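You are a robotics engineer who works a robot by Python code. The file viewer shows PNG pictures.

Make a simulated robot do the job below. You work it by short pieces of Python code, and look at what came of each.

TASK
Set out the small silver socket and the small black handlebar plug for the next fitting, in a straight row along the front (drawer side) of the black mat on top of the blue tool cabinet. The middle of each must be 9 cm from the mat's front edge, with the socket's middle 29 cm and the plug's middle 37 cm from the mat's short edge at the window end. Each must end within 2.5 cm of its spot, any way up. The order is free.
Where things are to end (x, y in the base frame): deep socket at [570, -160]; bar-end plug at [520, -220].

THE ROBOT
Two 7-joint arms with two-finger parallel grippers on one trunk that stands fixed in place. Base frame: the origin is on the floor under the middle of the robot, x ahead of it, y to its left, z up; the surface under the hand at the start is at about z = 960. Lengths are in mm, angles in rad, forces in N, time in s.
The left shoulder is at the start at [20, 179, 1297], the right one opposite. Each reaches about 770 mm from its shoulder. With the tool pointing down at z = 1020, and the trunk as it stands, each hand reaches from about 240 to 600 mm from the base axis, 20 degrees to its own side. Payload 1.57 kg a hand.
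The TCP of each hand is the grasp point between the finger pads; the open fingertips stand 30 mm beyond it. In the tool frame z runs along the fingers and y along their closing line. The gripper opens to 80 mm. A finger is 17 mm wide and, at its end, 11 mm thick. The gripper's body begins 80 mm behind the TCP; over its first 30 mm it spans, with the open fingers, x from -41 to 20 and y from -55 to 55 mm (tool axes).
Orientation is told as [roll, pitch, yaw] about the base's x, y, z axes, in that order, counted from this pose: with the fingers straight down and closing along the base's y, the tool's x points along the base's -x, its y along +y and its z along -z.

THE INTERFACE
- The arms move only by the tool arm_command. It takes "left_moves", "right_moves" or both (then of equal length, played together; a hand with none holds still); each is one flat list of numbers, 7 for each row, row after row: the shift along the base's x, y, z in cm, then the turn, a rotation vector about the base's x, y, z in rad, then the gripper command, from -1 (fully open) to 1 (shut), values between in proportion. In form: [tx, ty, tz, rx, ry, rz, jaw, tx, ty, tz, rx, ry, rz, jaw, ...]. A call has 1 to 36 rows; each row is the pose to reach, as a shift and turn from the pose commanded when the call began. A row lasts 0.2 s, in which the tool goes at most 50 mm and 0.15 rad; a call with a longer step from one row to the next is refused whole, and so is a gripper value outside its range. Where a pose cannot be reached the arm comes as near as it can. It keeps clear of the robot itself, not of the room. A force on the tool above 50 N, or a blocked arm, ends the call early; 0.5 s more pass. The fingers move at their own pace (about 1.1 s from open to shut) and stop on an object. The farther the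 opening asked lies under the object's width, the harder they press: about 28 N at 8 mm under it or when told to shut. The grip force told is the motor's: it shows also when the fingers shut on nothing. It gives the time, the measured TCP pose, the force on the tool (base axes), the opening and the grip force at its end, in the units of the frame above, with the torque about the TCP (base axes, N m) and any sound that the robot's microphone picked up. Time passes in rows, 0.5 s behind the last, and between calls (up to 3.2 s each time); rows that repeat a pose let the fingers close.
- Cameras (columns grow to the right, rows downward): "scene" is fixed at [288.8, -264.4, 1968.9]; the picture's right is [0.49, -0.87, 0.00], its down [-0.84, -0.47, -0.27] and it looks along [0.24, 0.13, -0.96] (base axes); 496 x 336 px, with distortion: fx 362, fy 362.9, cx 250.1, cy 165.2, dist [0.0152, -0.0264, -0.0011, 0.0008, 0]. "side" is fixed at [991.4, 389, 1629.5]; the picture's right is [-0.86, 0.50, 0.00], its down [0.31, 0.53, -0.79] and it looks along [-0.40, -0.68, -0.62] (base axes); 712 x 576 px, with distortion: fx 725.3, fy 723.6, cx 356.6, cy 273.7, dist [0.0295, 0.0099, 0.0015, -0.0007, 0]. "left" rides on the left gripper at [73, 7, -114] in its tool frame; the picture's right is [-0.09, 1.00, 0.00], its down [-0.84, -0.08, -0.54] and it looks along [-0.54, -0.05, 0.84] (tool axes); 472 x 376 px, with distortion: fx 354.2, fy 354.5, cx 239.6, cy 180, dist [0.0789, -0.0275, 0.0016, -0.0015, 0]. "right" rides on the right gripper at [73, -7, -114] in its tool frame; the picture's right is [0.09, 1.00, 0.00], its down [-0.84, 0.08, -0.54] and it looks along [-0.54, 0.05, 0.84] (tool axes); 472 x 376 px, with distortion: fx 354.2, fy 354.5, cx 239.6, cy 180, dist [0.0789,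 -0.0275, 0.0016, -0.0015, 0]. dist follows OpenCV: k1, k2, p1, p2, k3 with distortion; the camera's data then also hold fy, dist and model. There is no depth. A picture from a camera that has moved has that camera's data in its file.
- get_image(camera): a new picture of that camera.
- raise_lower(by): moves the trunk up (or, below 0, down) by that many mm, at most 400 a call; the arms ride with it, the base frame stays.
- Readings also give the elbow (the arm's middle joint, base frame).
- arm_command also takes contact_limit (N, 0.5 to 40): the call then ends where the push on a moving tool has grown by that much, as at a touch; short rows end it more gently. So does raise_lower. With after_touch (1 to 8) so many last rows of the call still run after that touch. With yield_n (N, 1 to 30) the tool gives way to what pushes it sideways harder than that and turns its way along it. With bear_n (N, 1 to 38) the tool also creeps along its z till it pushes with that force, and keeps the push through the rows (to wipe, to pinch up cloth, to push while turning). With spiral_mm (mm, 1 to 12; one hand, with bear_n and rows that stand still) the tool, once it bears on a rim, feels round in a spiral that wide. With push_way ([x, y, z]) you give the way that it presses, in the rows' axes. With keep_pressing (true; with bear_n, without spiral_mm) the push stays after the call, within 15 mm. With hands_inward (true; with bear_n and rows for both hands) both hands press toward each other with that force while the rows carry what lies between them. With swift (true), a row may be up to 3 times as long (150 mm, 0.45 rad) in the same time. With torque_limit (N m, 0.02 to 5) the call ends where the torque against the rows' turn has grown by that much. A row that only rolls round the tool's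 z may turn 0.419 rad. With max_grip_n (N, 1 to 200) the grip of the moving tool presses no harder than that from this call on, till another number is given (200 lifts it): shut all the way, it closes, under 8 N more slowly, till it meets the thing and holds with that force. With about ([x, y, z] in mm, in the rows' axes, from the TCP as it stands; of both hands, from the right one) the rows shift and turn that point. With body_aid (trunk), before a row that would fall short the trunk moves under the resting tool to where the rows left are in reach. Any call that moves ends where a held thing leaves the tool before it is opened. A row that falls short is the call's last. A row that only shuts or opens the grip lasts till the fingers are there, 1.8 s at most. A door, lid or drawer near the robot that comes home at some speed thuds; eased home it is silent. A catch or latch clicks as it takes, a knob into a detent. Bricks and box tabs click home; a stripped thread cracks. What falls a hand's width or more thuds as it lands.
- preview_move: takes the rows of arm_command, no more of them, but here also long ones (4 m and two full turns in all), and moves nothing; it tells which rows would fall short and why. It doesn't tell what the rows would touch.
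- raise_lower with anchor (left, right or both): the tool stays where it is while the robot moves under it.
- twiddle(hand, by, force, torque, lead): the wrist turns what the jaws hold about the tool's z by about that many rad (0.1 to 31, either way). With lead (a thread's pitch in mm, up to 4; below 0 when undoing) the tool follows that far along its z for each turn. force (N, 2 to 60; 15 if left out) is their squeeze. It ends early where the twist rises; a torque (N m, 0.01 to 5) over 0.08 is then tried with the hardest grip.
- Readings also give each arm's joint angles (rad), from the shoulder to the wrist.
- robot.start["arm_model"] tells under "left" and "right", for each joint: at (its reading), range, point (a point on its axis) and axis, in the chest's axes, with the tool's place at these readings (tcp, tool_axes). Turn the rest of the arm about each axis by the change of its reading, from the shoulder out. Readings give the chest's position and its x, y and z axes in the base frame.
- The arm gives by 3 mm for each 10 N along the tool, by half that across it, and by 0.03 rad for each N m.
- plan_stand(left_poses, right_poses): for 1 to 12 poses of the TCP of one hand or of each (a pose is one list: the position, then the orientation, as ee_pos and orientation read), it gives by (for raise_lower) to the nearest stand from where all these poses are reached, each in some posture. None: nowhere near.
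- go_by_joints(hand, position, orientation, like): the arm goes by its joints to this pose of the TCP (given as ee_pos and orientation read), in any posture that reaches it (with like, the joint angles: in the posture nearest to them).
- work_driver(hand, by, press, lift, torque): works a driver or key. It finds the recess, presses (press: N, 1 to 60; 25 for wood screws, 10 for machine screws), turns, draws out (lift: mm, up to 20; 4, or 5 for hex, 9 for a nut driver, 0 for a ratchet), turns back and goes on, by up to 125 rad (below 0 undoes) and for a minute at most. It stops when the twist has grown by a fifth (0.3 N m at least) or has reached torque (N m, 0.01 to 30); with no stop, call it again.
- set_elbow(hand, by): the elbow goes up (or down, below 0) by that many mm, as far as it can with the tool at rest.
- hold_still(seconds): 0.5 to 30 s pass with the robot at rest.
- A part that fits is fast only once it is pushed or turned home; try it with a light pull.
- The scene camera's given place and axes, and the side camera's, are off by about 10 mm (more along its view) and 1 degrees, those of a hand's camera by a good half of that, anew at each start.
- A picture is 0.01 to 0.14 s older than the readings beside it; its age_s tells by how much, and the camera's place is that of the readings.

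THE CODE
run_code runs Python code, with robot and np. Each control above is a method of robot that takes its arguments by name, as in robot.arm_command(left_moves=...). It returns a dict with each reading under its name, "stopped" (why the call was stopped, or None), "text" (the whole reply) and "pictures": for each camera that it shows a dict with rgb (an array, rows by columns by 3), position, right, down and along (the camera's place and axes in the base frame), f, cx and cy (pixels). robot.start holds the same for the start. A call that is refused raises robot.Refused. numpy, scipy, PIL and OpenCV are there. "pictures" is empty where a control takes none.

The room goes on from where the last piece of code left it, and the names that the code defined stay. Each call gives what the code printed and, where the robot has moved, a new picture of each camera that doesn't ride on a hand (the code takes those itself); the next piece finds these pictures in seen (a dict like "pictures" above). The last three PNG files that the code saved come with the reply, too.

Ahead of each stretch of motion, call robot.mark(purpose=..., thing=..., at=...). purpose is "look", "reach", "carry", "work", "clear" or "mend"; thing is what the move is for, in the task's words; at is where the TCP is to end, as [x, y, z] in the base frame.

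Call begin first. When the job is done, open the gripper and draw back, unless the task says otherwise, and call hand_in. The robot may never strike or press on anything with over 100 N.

Request:
begin()

```text
The code runs in /workdir/runs/start0.
t: 0.0
left_ee_pos: [479.7, 54.2, 1232.9]
left_orientation: [0.0, 0.0, 0.001]
left_contact_force: [-0.8, 0.3, 0.1]
left_ft_torque: [0.02, 0.01, 0.01]
left_finger_gap: 80.1
left_grip_force: 0.2
left_joint angles: [1.649, 0.26, -1.147, 1.173, 1.464, -2.011, 0.908]
left_elbow: [304.1, 229.7, 1333.7]
right_ee_pos: [398.5, -372.1, 1224.8]
right_orientation: [0.001, -0.002, 0.002]
right_contact_force: [0.1, -0.1, -0.3]
right_ft_torque: [-0.01, 0.01, -0.01]
right_finger_gap: 80.2
right_grip_force: 0.1
right_joint angles: [-0.517, 2.196, 0.482, 1.508, 2.114, -1.491, 0.222]
right_elbow: [130.5, -407.5, 1443.7]
trunk travel left (down, up): [-350.0, 220.0]
chest position: [-0.4, -0.0, 1296.1]
chest axes: [[1.0, 0.0004, 0.0], [-0.0004, 1.0, 0.0], [0.0, 0.0, 1.0]]
at 0 s; pictures: scene, side
```

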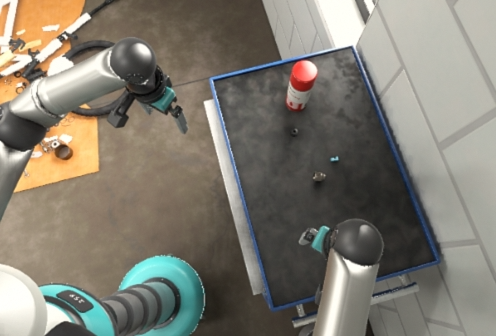

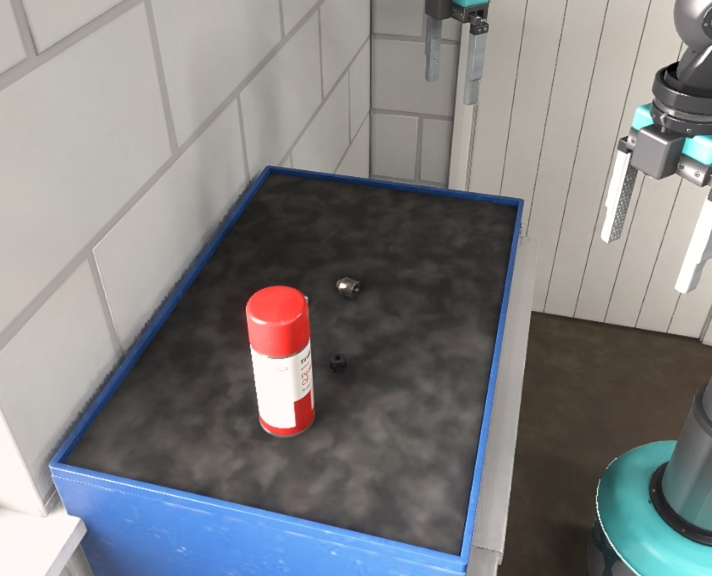

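```python
import cv2
from PIL import Image
S=robot.start
print(S.keys())
P=S['pictures']
for k,v in P.items():
    print(k,{a:(b if a!='rgb' else b.shape) for a,b in v.items()})
def crop(p,box,s,name):
    im=Image.fromarray(p['rgb']).crop(box)
    im=im.resize((im.width*s,im.height*s),Image.BICUBIC)
    im.save(name)
crop(P['scene'],(190,30,460,330),4,'a.png')
crop(P['side'],(230,250,410,450),5,'b.png')
print(S['arm_model'])
```

```text
dict_keys(['stopped', 'text', 't', 'left_ee_pos', 'left_orientation', 'left_contact_force', 'left_ft_torque', 'left_finger_gap', 'left_grip_force', 'left_joint angles', 'left_elbow', 'right_ee_pos', 'right_orientation', 'right_contact_force', 'right_ft_torque', 'right_finger_gap', 'right_grip_force', 'right_joint angles', 'right_elbow', 'trunk travel left (down, up)', 'chest position', 'chest axes', 'pictures', 'arm_model'])
scene {'position': array([ 288.8, -264.4, 1968.9]), 'right': array([ 0.4925, -0.8703,  0.    ]), 'down': array([-0.8373, -0.4738, -0.2728]), 'along': array([ 0.2375,  0.1344, -0.9621]), 'f': 362.0, 'cx': 250.1, 'cy': 165.2, 'fy': 362.9, 'dist': array([ 0.0152, -0.0264, -0.0011,  0.0008,  0.    ]), 'model': 'radial', 'age_s': 0.104, 'rgb': (336, 496, 3)}
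right {'position': array([ 325.8, -379.7, 1340.1]), 'right': array([-9.260e-02,  9.957e-01,  2.000e-04]), 'down': array([0.8353, 0.0775, 0.5442]), 'along': array([ 0.5419,  0.0506, -0.839 ]), 'f': 354.2, 'cx': 239.6, 'cy': 180.0, 'fy': 354.5, 'dist': array([ 0.0789, -0.0275,  0.0016, -0.0015,  0.    ]), 'model': 'radial', 'age_s': 0.087, 'rgb': (376, 472, 3)}
left {'position': array([ 407.8,   59.7, 1346. ]), 'right': array([ 9.170e-02,  9.958e-01, -5.000e-04]), 'down': array([ 0.8374, -0.0769,  0.5412]), 'along': array([ 0.5389, -0.0501, -0.8409]), 'f': 354.2, 'cx': 239.6, 'cy': 180.0, 'fy': 354.5, 'dist': array([ 0.0789, -0.0275,  0.0016, -0.0015,  0.    ]), 'model': 'radial', 'age_s': 0.086, 'rgb': (376, 472, 3)}
side {'position': array([ 991.4,  389. , 1629.5]), 'right': array([-0.8644,  0.5029,  0.    ]), 'down': array([ 0.3107,  0.5341, -0.7862]), 'along': array([-0.3954, -0.6796, -0.6179]), 'f': 725.3, 'cx': 356.6, 'cy': 273.7, 'fy': 723.6, 'dist': array([ 0.0295,  0.0099,  0.0015, -0.0007,  0.    ]), 'model': 'radial', 'age_s': 0.091, 'rgb': (576, 712, 3)}
{'left': {'at': [1.64986, 0.25988, -1.14616, 1.17234, 1.46485, -2.0101, 0.90757], 'range': [[-1.15192, 2.96706], [-0.40143, 2.56563], [-2.56563, 2.56563], [0.03491, 2.51327], [-2.86234, 2.86234], [-2.00713, 2.00713], [-3.00197, 3.00197]], 'point': [[20.0, 113.2, 0.0], [20.0, 179.2, 0.0], [104.2, 201.7, 6.7], [306.2, 229.1, 34.4], [377.2, 184.2, 68.3], [479.4, 54.1, 146.0], [479.4, 54.1, 91.0]], 'axis': [[0.0, -1.0, 0.0], [-0.0791, 0.0, 0.9969], [-0.9634, -0.2569, -0.0764], [0.1775, -0.3981, -0.9], [-0.5589, 0.7119, -0.4252], [-0.7867, -0.6174, 0.0003], [0.0004, 0.0001, 1.0]], 'slides': [False, False, False, False, False, False, False], 'tcp': [479.3, 54.1, -64.0], 'tool_axes': [[-1.0, -0.0021, 0.0004], [-0.0021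, 1.0, -0.0001], [-0.0004, -0.0001, -1.0]]}, 'right': {'at': [-0.51679, 2.19545, 0.48136, 1.50849, 2.11307, -1.49121, 0.22183], 'range': [[-1.15192, 2.96706], [-0.40143, 2.56563], [-2.56563, 2.56563], [0.03491, 2.51327], [-2.86234, 2.86234], [-2.00713, 2.00713], [-3.00197, 3.00197]], 'point': [[20.0, -113.2, 0.0], [20.0, -179.2, 0.0], [45.2, -250.1, 44.4], [131.2, -407.8, 144.9], [221.3, -412.2, 152.6], [399.1, -372.1, 138.1], [399.1, -372.1, 83.1]], 'axis': [[0.0, -1.0, 0.0], [-0.8694, 0.0, 0.4941], [0.289, -0.8111, 0.5085], [-0.0474, 0.5184, 0.8538], [0.9723, 0.2198, -0.0795], [0.2205, -0.9754, 0.0], [0.0, 0.0, -1.0]], 'slides': [False, False, False, False, False, False, False], 'tcp': [399.1, -372.1, -71.9], 'tool_axes': [[-1.0, -0.0005, 0.0], [-0.0005, 1.0, 0.0], [0.0, 0.0, -1.0]]}}
at 0 s; pictures: a.png, b.png
```

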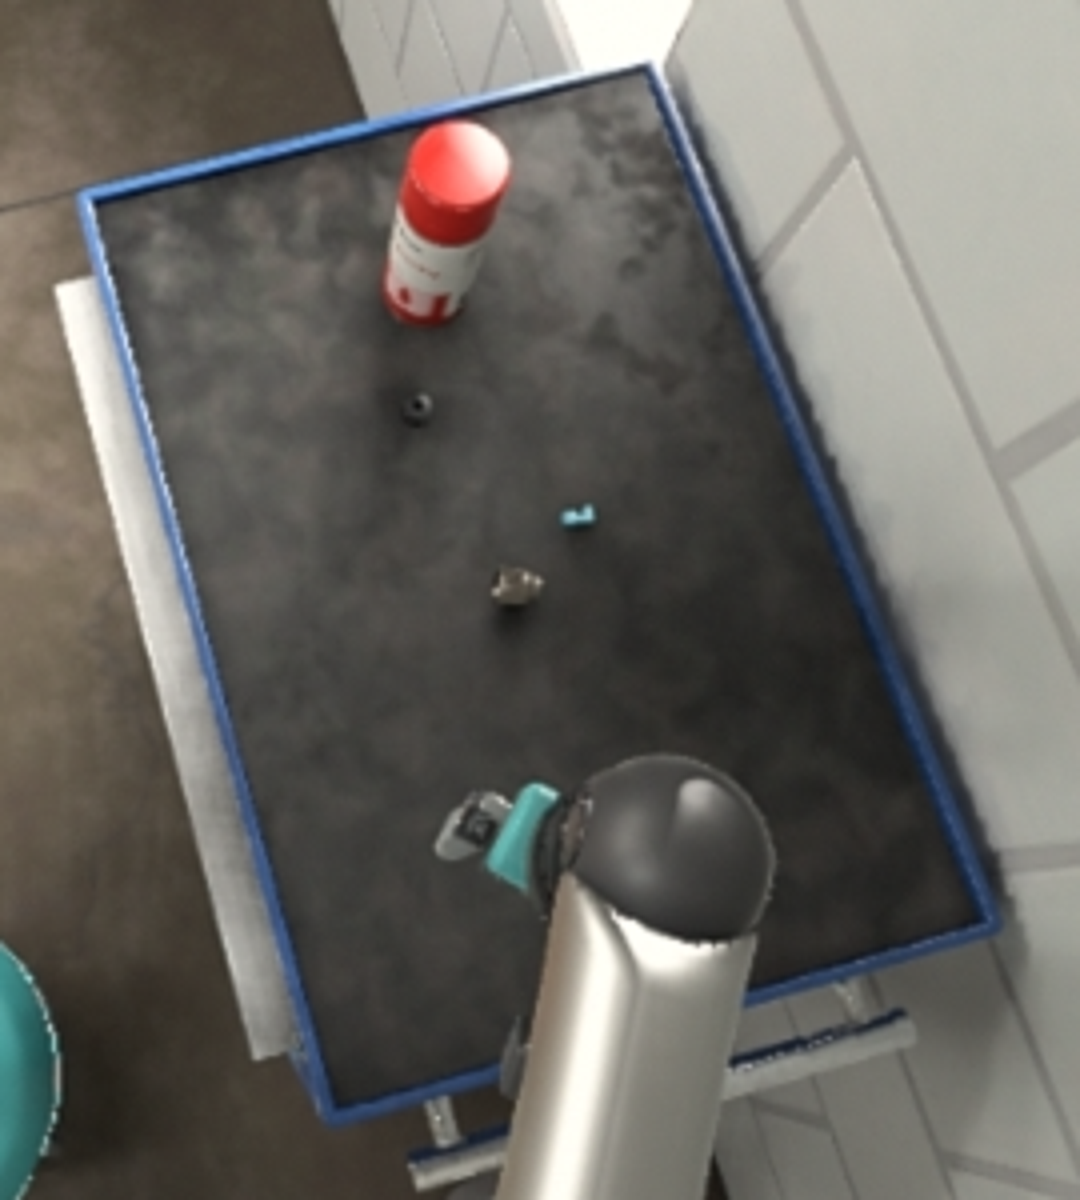

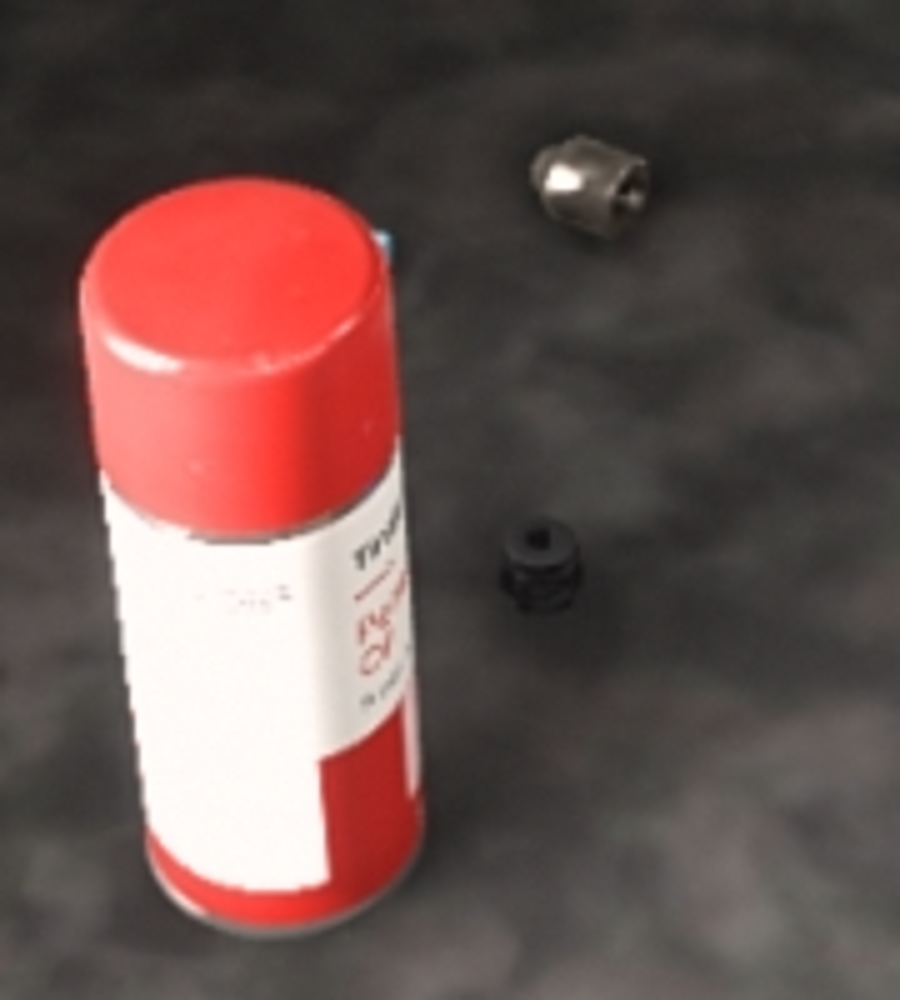

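```python
def ray(p,uv):
    K=np.array([[p['f'],0,p['cx']],[0,p['fy'],p['cy']],[0,0,1]])
    x,y=cv2.undistortPoints(np.array([[uv]],float),K,np.array(p['dist']))[0,0]
    d=x*p['right']+y*p['down']+p['along']
    return np.array(p['position']),d/np.linalg.norm(d)
def onz(p,uv,z):
    o,d=ray(p,uv); return o+d*(z-o[2])/d[2]
def tri(*a):
    A=np.zeros((3,3));b=np.zeros(3);R=[]
    for p,uv in a:
        o,d=ray(p,uv);M=np.eye(3)-np.outer(d,d);A+=M;b+=M@o;R.append((o,M))
    x=np.linalg.solve(A,b)
    return x.round(1),[round(float(np.linalg.norm(M@(x-o))),1) for o,M in R]
def proj(p,X):
    K=np.array([[p['f'],0,p['cx']],[0,p['fy'],p['cy']],[0,0,1]])
    v=np.array(X,float)-p['position']
    c=np.array([v@p['right'],v@p['down'],v@p['along']])
    return cv2.projectPoints(c[None],np.zeros(3),np.zeros(3),K,np.array(p['dist']))[0][0,0]
sc,sd=P['scene'],P['side']
def A(u,v): return (190+u/4-.5+.125,30+v/4-.5+.125)
def B(u,v): return (230+u/5-.4,250+v/5-.4)
print('socket',tri((sc,A(516,586)),(sd,B(592,186))))
print('plug top',tri((sc,A(419,404)),(sd,B(539,540))))
print('can top',tri((sc,A(460,163)),(sd,B(236,270))))
cs={'FW':((86,195),(463,563)),'BW':((652,67),(52,465)),'BE':((995,925),(268,167)),'FE':((330,1117),(522,201))}
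for k,(a,b) in cs.items(): print(k,tri((sc,A(*a)),(sd,b)))
print('teal',onz(sc,A(578,516),965))
crop(P['right'],(0,0,472,376),2,'a.png');crop(P['left'],(0,0,472,376),2,'b.png')
```

```text
socket (array([ 600.3, -309.3,  977.2]), [0.9, 0.9])
plug top (array([ 685.3, -186.8,  983.5]), [0.9, 0.9])
can top (array([ 777.7, -145.5, 1143.6]), [2.0, 2.0])
FW (array([713. , 112.7, 978.6]), [0.5, 0.5])
BW (array([1029.7, -213.6,  969.6]), [2.5, 2.5])
BE (array([ 550.8, -690.2,  969.7]), [1.5, 1.5])
FE (array([ 230.3, -364.1,  972.5]), [1.5, 1.5])
teal [ 673.46764004 -326.0609205   965.        ]
at 0 s; pictures: a.png, b.png
```

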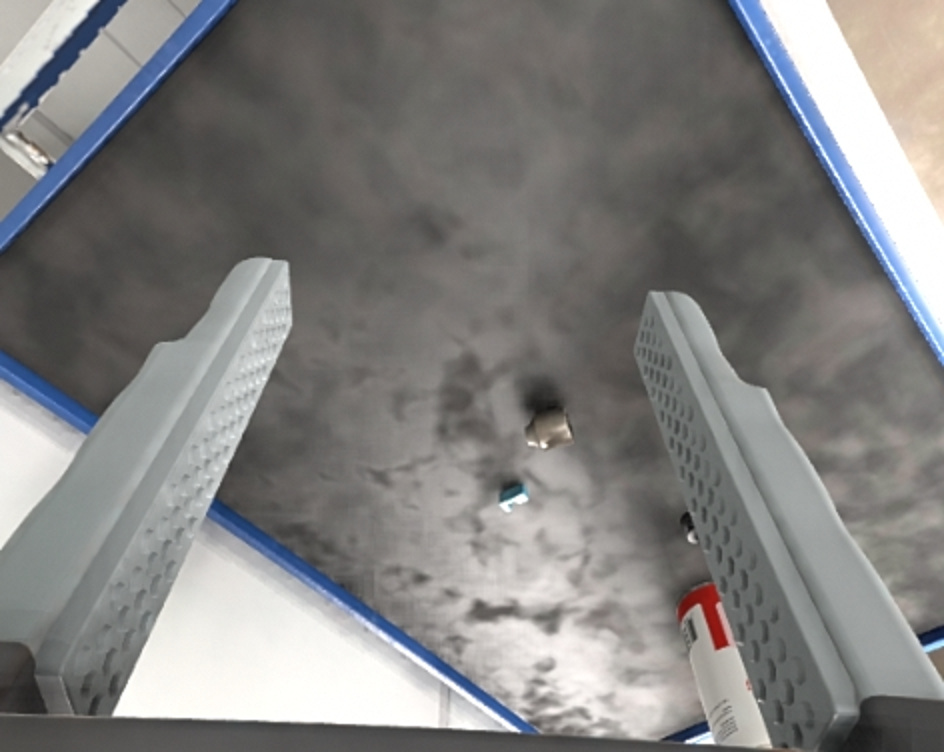

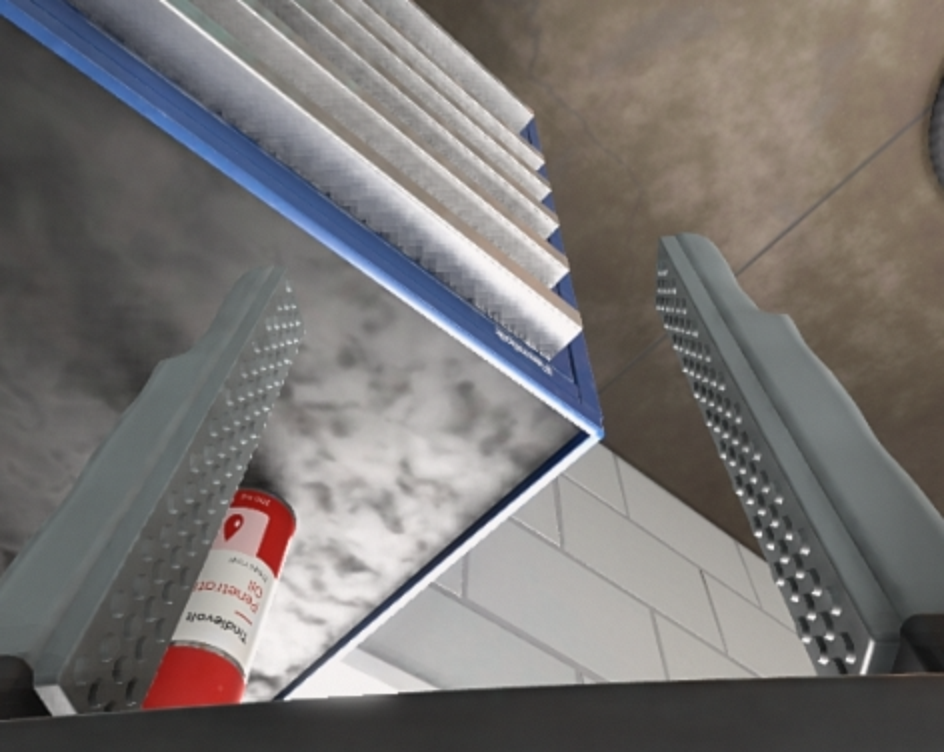

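```python
def zoom(p,c,r,s,name,gain=1.0):
    u,v=int(round(c[0])),int(round(c[1]))
    a=p['rgb'][max(v-r,0):v+r,max(u-r,0):u+r].astype(float)
    a=255*(a/255)**(1/gain)
    im=Image.fromarray(a.clip(0,255).astype(np.uint8)); im=im.resize((im.width*s,im.height*s),Image.BICUBIC)
    if name: im.save(name)
    return im,(max(u-r,0),max(v-r,0))
def sheet(L,name):
    W=sum(i.width for i in L);H=max(i.height for i in L);o=Image.new('RGB',(W,H));x=0
    for i in L:o.paste(i,(x,0));x+=i.width
    o.save(name)
rt=P['right']
L=[]
for p in (sc,sd,rt):
    c=proj(p,[600,-309,975]);im,o=zoom(p,c,24,10,None,1.3);L.append(im);print(c,o)
sheet(L,'a.png')
L=[]
for p in (sc,sd,rt):
    c=proj(p,[685,-187,975]);im,o=zoom(p,c,24,10,None,1.8);L.append(im);print(c,o)
sheet(L,'b.png')
from scipy.spatial.transform import Rotation as Ro
def ori(tilt,yaw): return [0,-tilt,yaw]
for t in (25,30,35,40,45,50):
    th=np.radians(t); z=np.array([np.sin(th),0,-np.cos(th)])
    tcp=np.array([685,-187,968])-25*z
    print(t,tcp.round(),robot.plan_stand(right_poses=[list(tcp)+ori(th,0.0)]))
```

```text
[318.05519062 176.42653078] (294, 152)
[347.68786755 287.81498586] (324, 264)
[274.3449022  207.74638469] (250, 184)
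[293.74207405 131.88681226] (270, 108)
[336.94548572 361.95553675] (313, 338)
[350.66812775 261.67941184] (327, 238)
25 [ 674. -187.  991.] {'stopped': None, 'text': 'by: None', 'by': None, 'pictures': {}}
30 [ 672. -187.  990.] {'stopped': None, 'text': 'by: None', 'by': None, 'pictures': {}}
35 [ 671. -187.  988.] {'stopped': None, 'text': 'by: -100.0', 'by': -100.0, 'pictures': {}}
40 [ 669. -187.  987.] {'stopped': None, 'text': 'by: -100.0', 'by': -100.0, 'pictures': {}}
45 [ 667. -187.  986.] {'stopped': None, 'text': 'by: -100.0', 'by': -100.0, 'pictures': {}}
50 [ 666. -187.  984.] {'stopped': None, 'text': 'by: -200.0', 'by': -200.0, 'pictures': {}}
at 0 s; pictures: scene, side, a.png, b.png
```

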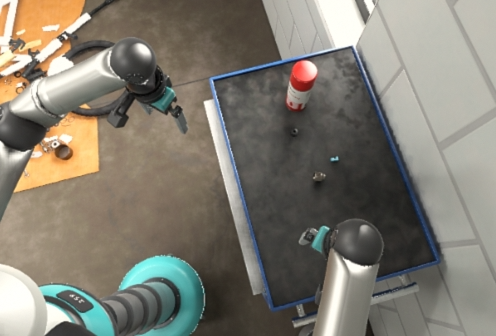

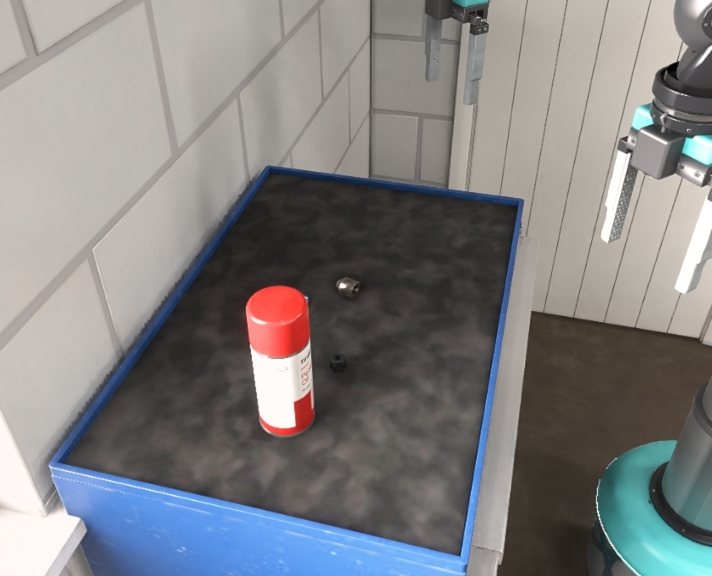

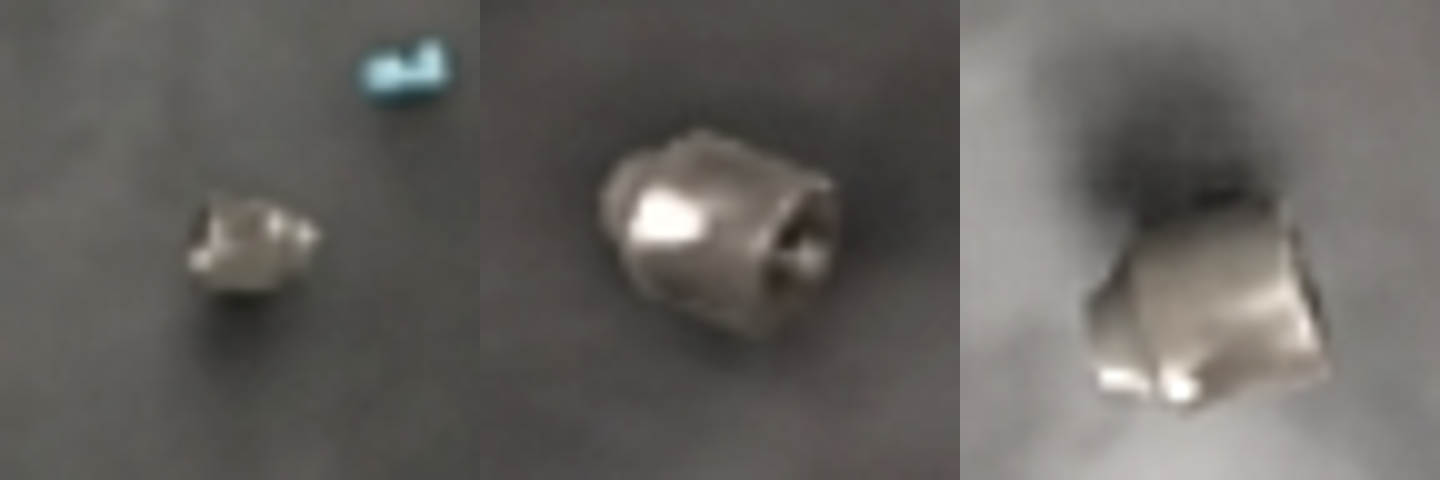

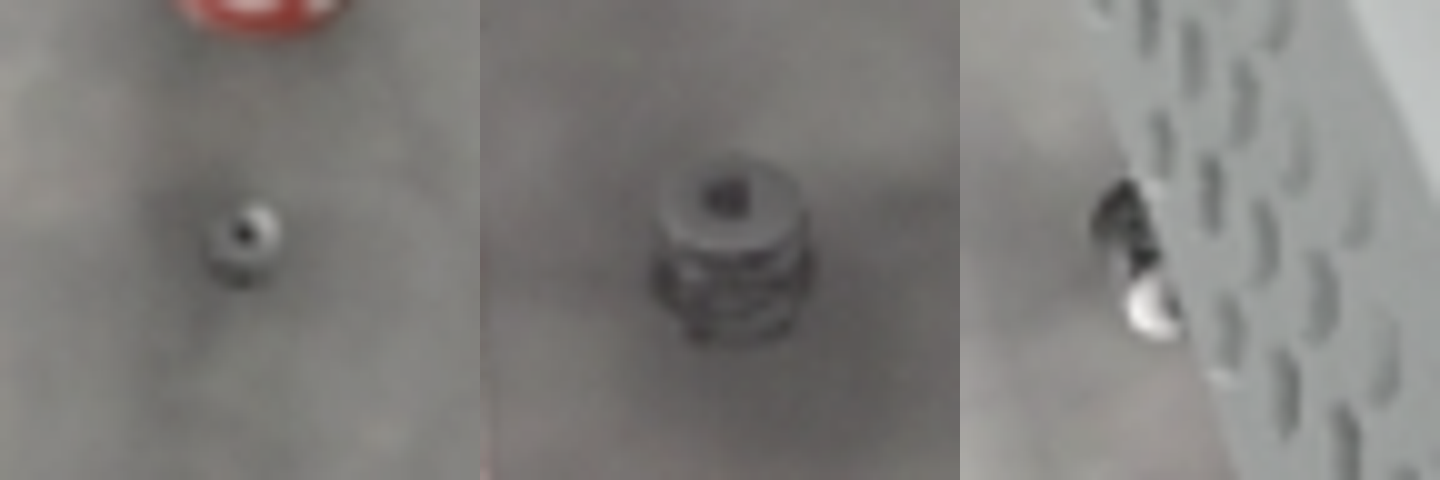

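```python
print('socket ends: big',tri((sc,(294+20.0-.5,152+24.0-.5)),(sd,(324+32.3-.5,264+25.3-.5))))
for p,a,b in ((sc,(313.5,175.7),(325.3,175.3)),(rt,(250+34.3-.5,184+29-.5),(250+13.6-.5,184+34.5-.5))):
    e1,e2=onz(p,a,973),onz(p,b,973);d=e1-e2
    print(e1.round(1),e2.round(1),np.linalg.norm(d),np.degrees(np.arctan2(d[1],d[0])))
from scipy.interpolate import PchipInterpolator
def Rof(tilt,yaw): return Ro.from_euler('xyz',[0,-np.radians(tilt),np.radians(yaw)])
def axis(R): return R.apply([0,0,-1.])
def jaw(g): return float(np.clip(1-g/40,-1,1))
cur={'p':np.array(S['right_ee_pos'],float),'R':Ro.from_euler('xyz',S['right_orientation']),'j':-1.0}
def rows(wps,step=38,rstep=0.11,nmin=2):
    # wps: list of (pos,R,jaw); smooth path with eased ends
    Q=[np.r_[np.zeros(6),cur['j']]]+[np.r_[np.array(p)-cur['p'],(R*cur['R'].inv()).as_rotvec(),j] for p,R,j in wps]
    Q=np.array(Q)
    d=np.maximum(np.linalg.norm(np.diff(Q[:,:3],axis=0),axis=1)/step,np.linalg.norm(np.diff(Q[:,3:6],axis=0),axis=1)/rstep)+1e-3
    s=np.r_[0,np.cumsum(d)];f=PchipInterpolator(s,Q)
    n=max(nmin,int(np.ceil(s[-1]*1.3)))
    while True:
        t=np.arange(n+1)/n;e=0.5*t+0.5*(3*t**2-2*t**3)
        r=f(e*s[-1])
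        if np.linalg.norm(np.diff(r[:,:3],axis=0),axis=1).max()<48 and np.linalg.norm(np.diff(r[:,3:6],axis=0),axis=1).max()<0.14:break
        n+=1
    r=r[1:];r[:,:3]/=10;r[:,6]=r[:,6].clip(-1,1)
    return r
def brief(r):
    print({k:r[k] for k in ('stopped','t','right_ee_pos','right_orientation','right_contact_force','right_finger_gap','right_grip_force','right_elbow','right_joint angles','chest position') if k in r})
    for l in r['text'].splitlines():
        if not l.startswith(('left_','right_','chest','trunk','t:')): print('  ',l)
def go(wps,step=38,rstep=0.11,extra=None,nmin=2,**k):
    r=rows(wps,step,rstep,nmin)
    if extra is not None:
        r=np.vstack([r]+[np.r_[r[-1,:6],j] for j in extra])
    o=robot.arm_command(right_moves=[float(x) for x in r.ravel()],**k)
    if o['stopped'] is None: cur.update(p=np.array(wps[-1][0],float),R=wps[-1][1],j=r[-1,6])
    else: cur.update(p=np.array(o['right_ee_pos'],float),R=Ro.from_euler('xyz',o['right_orientation']))
    brief(o);return o
def pv(wps):
    r=rows(wps);print(len(r),robot.preview_move(right_moves=[float(x) for x in r.ravel()])['text'])
for t in (35,38,42):
    R=Rof(t,0);z=axis(R);g=np.array([687,-187,969])-24*z
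    print(t,g.round());pv([(g-60*z+[0,0,15],R,jaw(50)),(g,R,jaw(50))])
```

```text
socket ends: big (array([ 594.4, -296.2,  980.1]), [0.3, 0.3])
[ 596.2 -296.9  973. ] [ 613.7 -325.4  973. ] 33.47350315594894 121.48843998685015
[ 608.  -295.2  973. ] [ 619.7 -321.   973. ] 28.349587994844306 114.36900554750548
35 [ 673. -187.  989.]
15 right hand would fall short: row 10, 11, 12, 13, 14, 15 (row 10: joint 1, 2 at its end (1 is at the shoulder); short by 24.0 mm and 0.017 rad; another posture of the arm reaches the last pose; with body_aid the robot looks for a place from which the rows are in reach)
38 [ 672. -187.  988.]
15 right hand would fall short: row 10, 11, 12, 13, 14, 15 (row 10: joint 1, 2 at its end (1 is at the shoulder); short by 15.0 mm and 0.017 rad; another posture of the arm reaches the last pose; with body_aid the robot looks for a place from which the rows are in reach)
42 [ 671. -187.  987.]
15 right hand would fall short: row 10, 11, 12, 13, 14, 15 (row 10: joint 1, 2 at its end (1 is at the shoulder); short by 7.0 mm and 0.0 rad; another posture of the arm reaches the last pose; with body_aid the robot looks for a place from which the rows are in reach)
at 0 s; pictures: scene, side
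```

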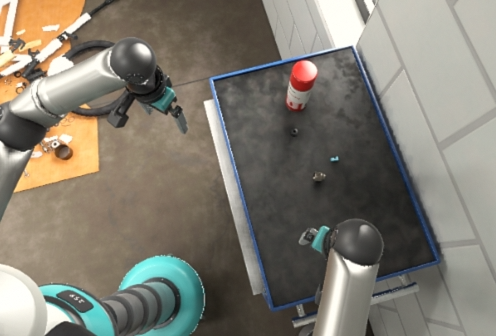

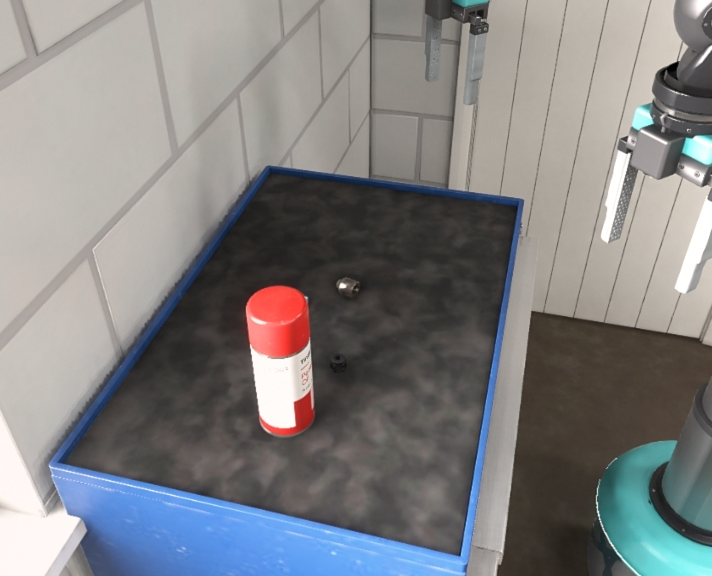

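```python
M=S['arm_model']['right'];q0=np.array(M['at']);rng=np.array(M['range'])
def fk(q,chest=np.array([0,0,1296.6]),M=M):
    R=np.eye(3);t=np.zeros(3);pts=[]
    for i in range(7):
        p=np.array(M['point'][i]);a=np.array(M['axis'][i]);a=a/np.linalg.norm(a)
        pts.append(R@p+t+chest)
        Ri=Ro.from_rotvec(a*(q[i]-M['at'][i])).as_matrix()
        t=R@(p-Ri@p)+t;R=R@Ri
    return R@np.array(M['tcp'])+t+chest,R@np.array(M['tool_axes']).T,np.array(pts)
T0=np.diag([-1.,1,-1])
from scipy.optimize import least_squares
def ik(p,R,qs,chest=np.array([0,0,1296.6]),w=0.3):
    Rt=R.as_matrix()@T0
    def f(q):
        x,Rm,_=fk(q,chest)
        return np.r_[x-p,200*Ro.from_matrix(Rm@Rt.T).as_rotvec(),w*(q-qs)]
    o=least_squares(f,np.clip(qs,rng[:,0]+.06,rng[:,1]-.06),bounds=(rng[:,0]+.05,rng[:,1]-.05))
    return o.x,np.linalg.norm(o.fun[:6])
np.set_printoptions(suppress=True,precision=2,linewidth=160)
R=Rof(38,0);z=axis(R);g=np.array([687,-187,969])-24*z
pre=np.array([600,-195,1085.])
rs=np.random.RandomState(0);sol=[]
for i in range(40):
    qs=rng[:,0]+rs.rand(7)*(rng[:,1]-rng[:,0])
    q,e=ik(g,R,qs,w=0.05)
    if e<1: sol.append(q)
for q in sorted(sol,key=lambda q:q[2]): print(q,fk(q)[2][3].round())
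print(q0)
```

```text
[ 1.59  0.23 -2.52  0.75  1.94 -0.39  0.61] [ 308. -230. 1280.]
[ 1.59  0.23 -2.51  0.75  1.94 -0.4   0.61] [ 308. -230. 1279.]
[ 1.58  0.25 -2.46  0.75  1.88 -0.41  0.62] [ 307. -233. 1277.]
[ 1.58  0.25 -2.46  0.75 -1.27  0.42 -2.52] [ 307. -233. 1277.]
[ 1.52  0.3  -2.24  0.75 -1.5   0.49 -2.48] [ 304. -244. 1266.]
[ 1.49  0.32 -2.14  0.75 -1.59  0.53 -2.48] [ 302. -248. 1259.]
[ 1.27  0.37 -1.47  0.75  1.05 -0.76  0.56] [ 290. -259. 1215.]
[ 1.23  0.37 -1.37  0.75  0.98 -0.79  0.53] [ 288. -258. 1209.]
[ 1.23  0.37 -1.37  0.75 -2.17  0.79 -2.61] [ 288. -257. 1208.]
[ 1.13  0.33 -1.05  0.75 -2.38  0.88 -2.71] [ 282. -250. 1188.]
[ 1.07  0.29 -0.86  0.75  0.64 -0.92  0.36] [ 279. -242. 1177.]
[ 1.07  0.29 -0.86  0.75  0.64 -0.92  0.36] [ 279. -242. 1177.]
[ 1.02  0.24 -0.65  0.75 -2.65  0.96 -2.86] [ 277. -231. 1166.]
[ 0.99  0.19 -0.51  0.75  0.39 -0.99  0.22] [ 275. -222. 1159.]
[ 0.98  0.17 -0.44  0.75 -2.8   1.   -2.95] [ 274. -218. 1157.]
[ 0.98  0.17 -0.44  0.75 -2.8   1.   -2.95] [ 274. -218. 1157.]
[ 0.96  0.13 -0.3   0.75  0.24 -1.01  0.13] [ 273. -207. 1153.]
[ 0.96  0.11 -0.26  0.75  0.21 -1.02  0.11] [ 273. -204. 1152.]
[ 0.95 -0.01  0.06  0.75 -0.02 -1.03 -0.04] [ 273. -179. 1149.]
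[ 0.96 -0.1   0.31  0.75 -0.21 -1.02 -0.16] [ 274. -159. 1153.]
[ 0.97 -0.13  0.4   0.75 -0.28 -1.01 -0.2 ] [ 275. -153. 1155.]
[ 0.99 -0.15  0.47  0.75  2.81  1.    2.91] [ 276. -148. 1158.]
[ 0.99 -0.16  0.48  0.75 -0.34 -1.   -0.24] [ 276. -147. 1158.]
[ 1.   -0.18  0.57  0.75  2.74  0.98  2.87] [ 277. -141. 1162.]
[ 1.25 -0.34  1.41  0.75 -0.98 -0.79 -0.58] [ 291. -109. 1211.]
[ 1.37 -0.34  1.76  0.75  1.92  0.68  2.48] [ 297. -109. 1234.]
[ 1.56 -0.24  2.37  0.75  1.4   0.46  2.44] [ 307. -129. 1273.]
[ 1.59 -0.2   2.52  0.75  1.24  0.41  2.48] [ 309. -137. 1280.]
[ 1.59 -0.2   2.52  0.75  1.24  0.41  2.48] [ 309. -137. 1280.]
[ 1.59 -0.2   2.52  0.75  1.24  0.41  2.48] [ 309. -137. 1280.]
[ 1.59 -0.2   2.52  0.75  1.24  0.41  2.48] [ 309. -137. 1280.]
[-0.52  2.2   0.48  1.51  2.11 -1.49  0.22]
at 0 s; pictures: none, as the robot has not moved
```

```python
for pre,qs in (([610,-192,1075.],[1.3,0.55,-1.5,1.2,1.1,-1.0,0.6]),([610,-192,1075.],[1.0,0.55,-1.0,1.2,0.8,-1.1,0.5]),([610,-192,1075.],[1.6,0.45,-2.0,1.2,1.6,-0.7,0.7])):
    q1,e=ik(np.array(pre),R,np.array(qs));print('target',q1,e)
    for s in np.linspace(0,1,11):
        x,Rm,pts=fk(q0+(q1-q0)*s);print(round(s,1),x.round(),Rm[:,2],'elbow',pts[3].round(),'wrist',pts[5].round())
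```

```text
target [ 1.37  0.7  -1.45  1.41  0.95 -1.06  0.84] 0.00042912683682944786
0.0 [ 399. -372. 1225.] [ 0.  0. -1.] elbow [ 131. -408. 1442.] wrist [ 399. -372. 1435.]
0.1 [ 379. -447. 1214.] [ 0.09 -0.02 -1.  ] elbow [  91. -435. 1421.] wrist [ 361. -442. 1423.]
0.2 [ 359. -499. 1183.] [ 0.14 -0.02 -0.99] elbow [  61. -454. 1387.] wrist [ 328. -494. 1390.]
0.3 [ 348. -525. 1136.] [ 0.18 -0.01 -0.98] elbow [  46. -466. 1346.] wrist [ 310. -523. 1343.]
0.4 [ 354. -524. 1085.] [ 0.21  0.02 -0.98] elbow [  47. -471. 1302.] wrist [ 310. -528. 1290.]
0.5 [ 379. -499. 1038.] [ 0.23  0.05 -0.97] elbow [  63. -467. 1262.] wrist [ 329. -509. 1242.]
0.6 [ 419. -454. 1005.] [ 0.27  0.07 -0.96] elbow [  94. -455. 1231.] wrist [ 363. -469. 1207.]
0.7 [ 468. -396.  992.] [ 0.32  0.07 -0.95] elbow [ 134. -436. 1213.] wrist [ 402. -411. 1190.]
0.8 [ 521. -330. 1000.] [ 0.39  0.06 -0.92] elbow [ 178. -410. 1211.] wrist [ 439. -342. 1193.]
0.9 [ 569. -260. 1029.] [ 0.49  0.03 -0.87] elbow [ 221. -379. 1224.] wrist [ 466. -267. 1212.]
1.0 [ 610. -192. 1075.] [ 0.62  0.   -0.79] elbow [ 258. -344. 1253.] wrist [ 481. -192. 1240.]
target [ 1.09  0.61 -0.96  1.4   0.73 -1.25  0.64] 0.0002566833895565865
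0.0 [ 399. -372. 1225.] [ 0.  0. -1.] elbow [ 131. -408. 1442.] wrist [ 399. -372. 1435.]
0.1 [ 382. -444. 1215.] [ 0.08 -0.03 -1.  ] elbow [  94. -435. 1418.] wrist [ 364. -438. 1424.]
0.2 [ 363. -496. 1186.] [ 0.14 -0.04 -0.99] elbow [  65. -455. 1383.] wrist [ 334. -488. 1394.]
0.3 [ 352. -525. 1144.] [ 0.17 -0.03 -0.98] elbow [  50. -467. 1340.] wrist [ 315. -518. 1351.]
0.4 [ 355. -530. 1095.] [ 0.2  -0.02 -0.98] elbow [  49. -470. 1294.] wrist [ 313. -526. 1301.]
0.5 [ 376. -512. 1049.] [ 0.23  0.   -0.97] elbow [  62. -465. 1251.] wrist [ 328. -512. 1254.]
0.6 [ 412. -474. 1014.] [ 0.26  0.02 -0.97] elbow [  88. -451. 1214.] wrist [ 357. -478. 1217.]
0.7 [ 461. -420.  996.] [ 0.31  0.02 -0.95] elbow [ 125. -430. 1188.] wrist [ 395. -425. 1196.]
0.8 [ 514. -353. 1000.] [ 0.39  0.02 -0.92] elbow [ 167. -401. 1175.] wrist [ 433. -356. 1194.]
0.9 [ 567. -276. 1027.] [ 0.49  0.01 -0.87] elbow [ 211. -366. 1177.] wrist [ 464. -277. 1210.]
1.0 [ 610. -192. 1075.] [ 0.62  0.   -0.79] elbow [ 251. -326. 1193.] wrist [ 481. -192. 1240.]
target [ 1.75  0.64 -2.07  1.41  1.19 -0.77  1.03] 0.000967111282184344
0.0 [ 399. -372. 1225.] [ 0.  0. -1.] elbow [ 131. -408. 1442.] wrist [ 399. -372. 1435.]
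0.1 [ 376. -452. 1209.] [ 0.1 -0.  -1. ] elbow [  86. -436. 1420.] wrist [ 356. -452. 1418.]
0.2 [ 353. -502. 1168.] [ 0.16  0.02 -0.99] elbow [  54. -457. 1384.] wrist [ 319. -507. 1375.]
0.3 [ 345. -518. 1111.] [ 0.2   0.07 -0.98] elbow [  41. -468. 1338.] wrist [ 302. -532. 1316.]
0.4 [ 359. -501. 1052.] [ 0.23  0.12 -0.96] elbow [  48. -470. 1293.] wrist [ 309. -527. 1254.]
0.5 [ 392. -458. 1004.] [ 0.26  0.17 -0.95] elbow [  73. -464. 1255.] wrist [ 337. -493. 1204.]
0.6 [ 436. -398.  977.] [ 0.28  0.19 -0.94] elbow [ 113. -449. 1233.] wrist [ 377. -438. 1174.]
0.7 [ 485. -332.  973.] [ 0.32  0.19 -0.93] elbow [ 160. -427. 1229.] wrist [ 417. -371. 1168.]
0.8 [ 531. -271.  989.] [ 0.39  0.15 -0.91] elbow [ 205. -400. 1245.] wrist [ 449. -302. 1180.]
0.9 [ 572. -222. 1024.] [ 0.49  0.08 -0.87] elbow [ 243. -368. 1279.] wrist [ 470. -240. 1206.]
1.0 [ 610. -192. 1075.] [ 0.62  0.   -0.79] elbow [ 267. -333. 1328.] wrist [ 481. -192. 1240.]
at 0 s; pictures: none, as the robot has not moved
```

```python
p0=np.array(S['right_ee_pos'])
for pre,t in (([600,-200,1110.],38),([600,-200,1140.],38),([580,-200,1140.],30),([560,-200,1140.],38),([540,-220,1170.],30),([620,-200,1130.],38),([600,-200,1170.],38)):
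  for qs in ([1.3,0.55,-1.5,1.2,1.1,-1.0,0.6],[1.0,0.55,-0.9,1.2,0.8,-1.1,0.5],[1.0,0.3,-0.4,1.2,0.4,-1.3,0.3]):
    pre=np.array(pre);q1,e=ik(pre,Rof(t,0),np.array(qs))
    X=np.array([fk(q0+(q1-q0)*s)[0] for s in np.linspace(0,1,41)])
    d=(pre-p0)/np.linalg.norm(pre-p0);u=np.clip((X-p0)@d,0,np.linalg.norm(pre-p0))
    print(pre,t,q1,round(e,1),'minz',X[:,2].min().round(),'dev',np.linalg.norm(X-p0-np.outer(u,d),axis=1).max().round(),'elbow',fk(q1)[2][3].round())
```

```text
[ 600. -200. 1110.] 38 [ 1.43  0.75 -1.43  1.48  1.   -1.13  0.82] 0.0 minz 1022.0 dev 207.0 elbow [ 251. -357. 1268.]
[ 600. -200. 1110.] 38 [ 1.1   0.64 -0.89  1.48  0.75 -1.35  0.62] 0.0 minz 1024.0 dev 210.0 elbow [ 249. -335. 1201.]
[ 600. -200. 1110.] 38 [ 0.88  0.38 -0.41  1.48  0.44 -1.55  0.34] 0.0 minz 1016.0 dev 219.0 elbow [ 248. -278. 1143.]
[ 600. -200. 1140.] 38 [ 1.49  0.75 -1.41  1.48  1.04 -1.18  0.8 ] 0.0 minz 1041.0 dev 193.0 elbow [ 252. -357. 1282.]
[ 600. -200. 1140.] 38 [ 1.16  0.63 -0.88  1.48  0.79 -1.41  0.61] 0.0 minz 1043.0 dev 196.0 elbow [ 254. -334. 1214.]
[ 600. -200. 1140.] 38 [ 0.95  0.38 -0.4   1.48  0.45 -1.61  0.34] 0.0 minz 1034.0 dev 207.0 elbow [ 258. -277. 1157.]
[ 580. -200. 1140.] 30 [ 1.53  0.74 -1.42  1.46  1.18 -1.3   0.74] 0.0 minz 1045.0 dev 184.0 elbow [ 255. -354. 1291.]
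[ 580. -200. 1140.] 30 [ 1.21  0.62 -0.88  1.46  0.89 -1.55  0.59] 0.0 minz 1046.0 dev 189.0 elbow [ 259. -331. 1225.]
[ 580. -200. 1140.] 30 [ 1.    0.37 -0.4   1.45  0.51 -1.77  0.33] 0.0 minz 1036.0 dev 203.0 elbow [ 265. -275. 1169.]
[ 560. -200. 1140.] 38 [ 1.47  0.86 -1.4   1.71  1.01 -1.24  0.9 ] 0.0 minz 1057.0 dev 175.0 elbow [ 231. -381. 1279.]
[ 560. -200. 1140.] 38 [ 1.09  0.73 -0.85  1.71  0.8  -1.48  0.71] 0.0 minz 1056.0 dev 178.0 elbow [ 234. -357. 1207.]
[ 560. -200. 1140.] 38 [ 0.85  0.43 -0.37  1.71  0.47 -1.71  0.4 ] 0.0 minz 1043.0 dev 191.0 elbow [ 239. -292. 1139.]
[ 540. -220. 1170.] 30 [ 1.57  0.88 -1.38  1.66  1.22 -1.38  0.78] 0.0 minz 1084.0 dev 156.0 elbow [ 227. -386. 1301.]
[ 540. -220. 1170.] 30 [ 1.2   0.75 -0.84  1.66  0.97 -1.65  0.64] 0.0 minz 1084.0 dev 159.0 elbow [ 239. -363. 1233.]
[ 540. -220. 1170.] 30 [ 0.97  0.46 -0.34  1.66  0.59 -1.92  0.37] 0.0 minz 1071.0 dev 174.0 elbow [ 254. -299. 1168.]
[ 620. -200. 1130.] 38 [ 1.48  0.69 -1.42  1.36  1.05 -1.13  0.75] 0.0 minz 1025.0 dev 209.0 elbow [ 262. -343. 1278.]
[ 620. -200. 1130.] 38 [ 1.18  0.58 -0.89  1.36  0.78 -1.36  0.56] 0.0 minz 1029.0 dev 211.0 elbow [ 263. -321. 1215.]
[ 620. -200. 1130.] 38 [ 0.98  0.35 -0.41  1.36  0.44 -1.54  0.3 ] 0.0 minz 1023.0 dev 221.0 elbow [ 265. -268. 1164.]
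[ 600. -200. 1170.] 38 [ 1.54  0.74 -1.4   1.48  1.09 -1.23  0.77] 0.0 minz 1058.0 dev 180.0 elbow [ 253. -356. 1295.]
[ 600. -200. 1170.] 38 [ 1.22  0.63 -0.87  1.48  0.82 -1.47  0.6 ] 0.0 minz 1059.0 dev 185.0 elbow [ 260. -332. 1229.]
[ 600. -200. 1170.] 38 [ 1.02  0.37 -0.4   1.47  0.47 -1.67  0.33] 0.0 minz 1051.0 dev 197.0 elbow [ 268. -275. 1174.]
at 0 s; pictures: none, as the robot has not moved
```

```python
R=Rof(38,0);pre=np.array([580,-195,1130.])
q1,e=ik(pre,R,np.array([1.3,0.75,-1.15,1.55,0.9,-1.3,0.72]));print(q1,e)
robot.mark(purpose='reach',thing='small black handlebar plug',at=[672,-187,988])
try:
    o=robot.go_by_joints(hand='right',position=[float(x) for x in pre],orientation=[0,-float(np.radians(38)),0],like=[float(x) for x in q1])
    brief(o);cur.update(p=pre,R=R)
    h1=robot.get_image(camera='right')['pictures']['right'];crop(h1,(0,0,472,376),2,'a.png')
except robot.Refused as ex: print('refused',ex)
```

```text
[ 1.28  0.76 -1.15  1.6   0.9  -1.31  0.78] 7.387705780329406e-05
{'stopped': None, 't': 4.0, 'right_ee_pos': [578.8, -195.8, 1130.1], 'right_orientation': [0.003, -0.659, -0.006], 'right_contact_force': [0.3, -1.4, 0.0], 'right_finger_gap': 80.2, 'right_grip_force': 0.0, 'right_elbow': [246.7, -358.3, 1239.2], 'right_joint angles': [1.262, 0.747, -1.122, 1.597, 0.887, -1.328, 0.782], 'chest position': [-1.0, 0.9, 1299.4]}
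at 4 s; pictures: scene, side, a.png
```

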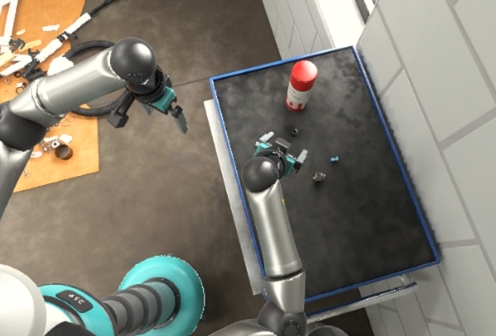

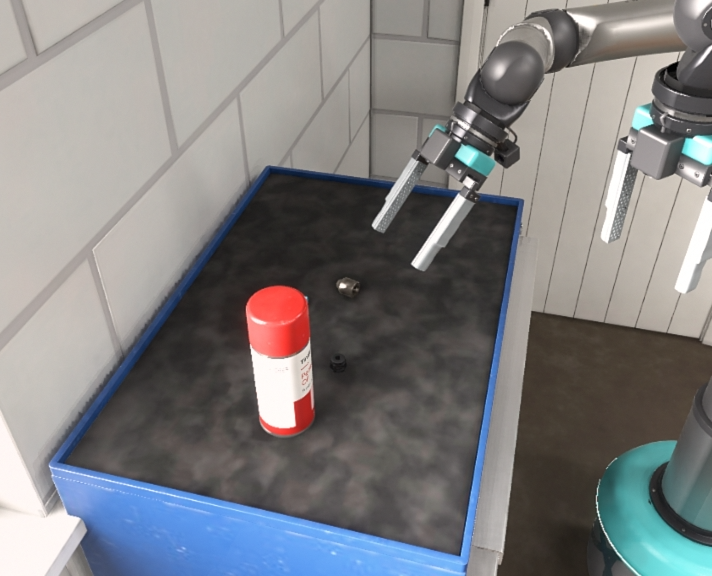

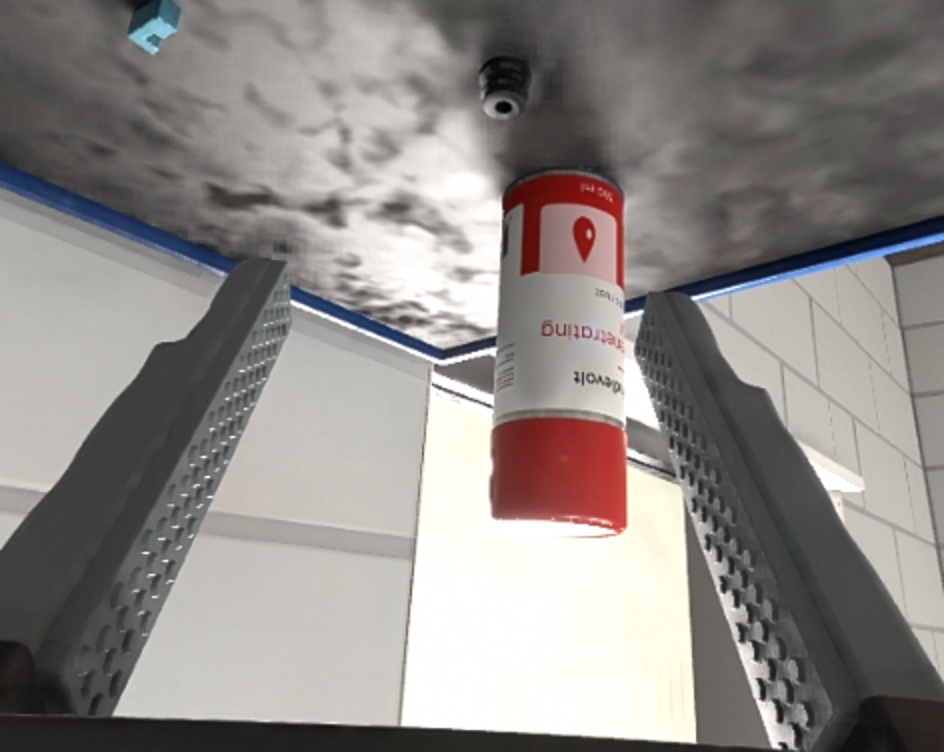

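```python
s1=dict(seen);o1=o
def toolT(r,h='right'):
    return np.array(r[h+'_ee_pos'],float),Ro.from_euler('xyz',r[h+'_orientation']).as_matrix()@T0
from PIL import ImageDraw
def tips(r,h,p,rad,s,gain=1.2):
    t,Rm=toolT(r,h);L=[];gp=r[h+'_finger_gap']/2
    for sg in (-1,1):
        c=proj(p,t+Rm@[0,sg*(gp+5),30]);im,o_=zoom(p,c,rad,s,None,gain);d=ImageDraw.Draw(im)
        for x,y in ((-8.5,0),(8.5,0),(8.5,11),(-8.5,11)):
            u=(proj(p,t+Rm@[x,sg*(gp+y),30])-o_+.5)*s;d.ellipse([u[0]-3,u[1]-3,u[0]+3,u[1]+3],fill=(255,0,0) if y==0 else (0,0,255))
        print(h,sg,c,o_);L.append(im)
    return L
sheet(tips(o1,'right',s1['side'],20,10)+tips(o1,'left',s1['side'],20,10),'a.png')
sheet(tips(o1,'right',h1,30,8)+[zoom(h1,(252,45),30,8,None,1.5)[0]],'b.png')
sheet(tips(o1,'right',s1['scene'],20,10)+tips(o1,'left',s1['scene'],20,10),'c.png')
print(tri((h1,(251.5,53)),(sc,(270+24.3-.5,108+23.4-.5)),(sd,(313+25-.5,338+19.9-.5))))
```

```text
right -1 [375.9  235.73] (356, 216)
right 1 [415.93 274.13] (396, 254)
left -1 [609.08 247.2 ] (589, 227)
left 1 [683.03 297.55] (663, 278)
right -1 [137.67 134.75] (108, 105)
right 1 [336.69 151.78] (307, 122)
right -1 [302.6  151.63] (283, 132)
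right 1 [271.02 134.77] (251, 115)
left -1 [186.41 129.58] (166, 110)
left 1 [153.11 111.43] (133, 91)
(array([ 684.7, -186.3,  984.2]), [0.8, 0.5, 0.6])
at 4 s; pictures: a.png, b.png, c.png
```

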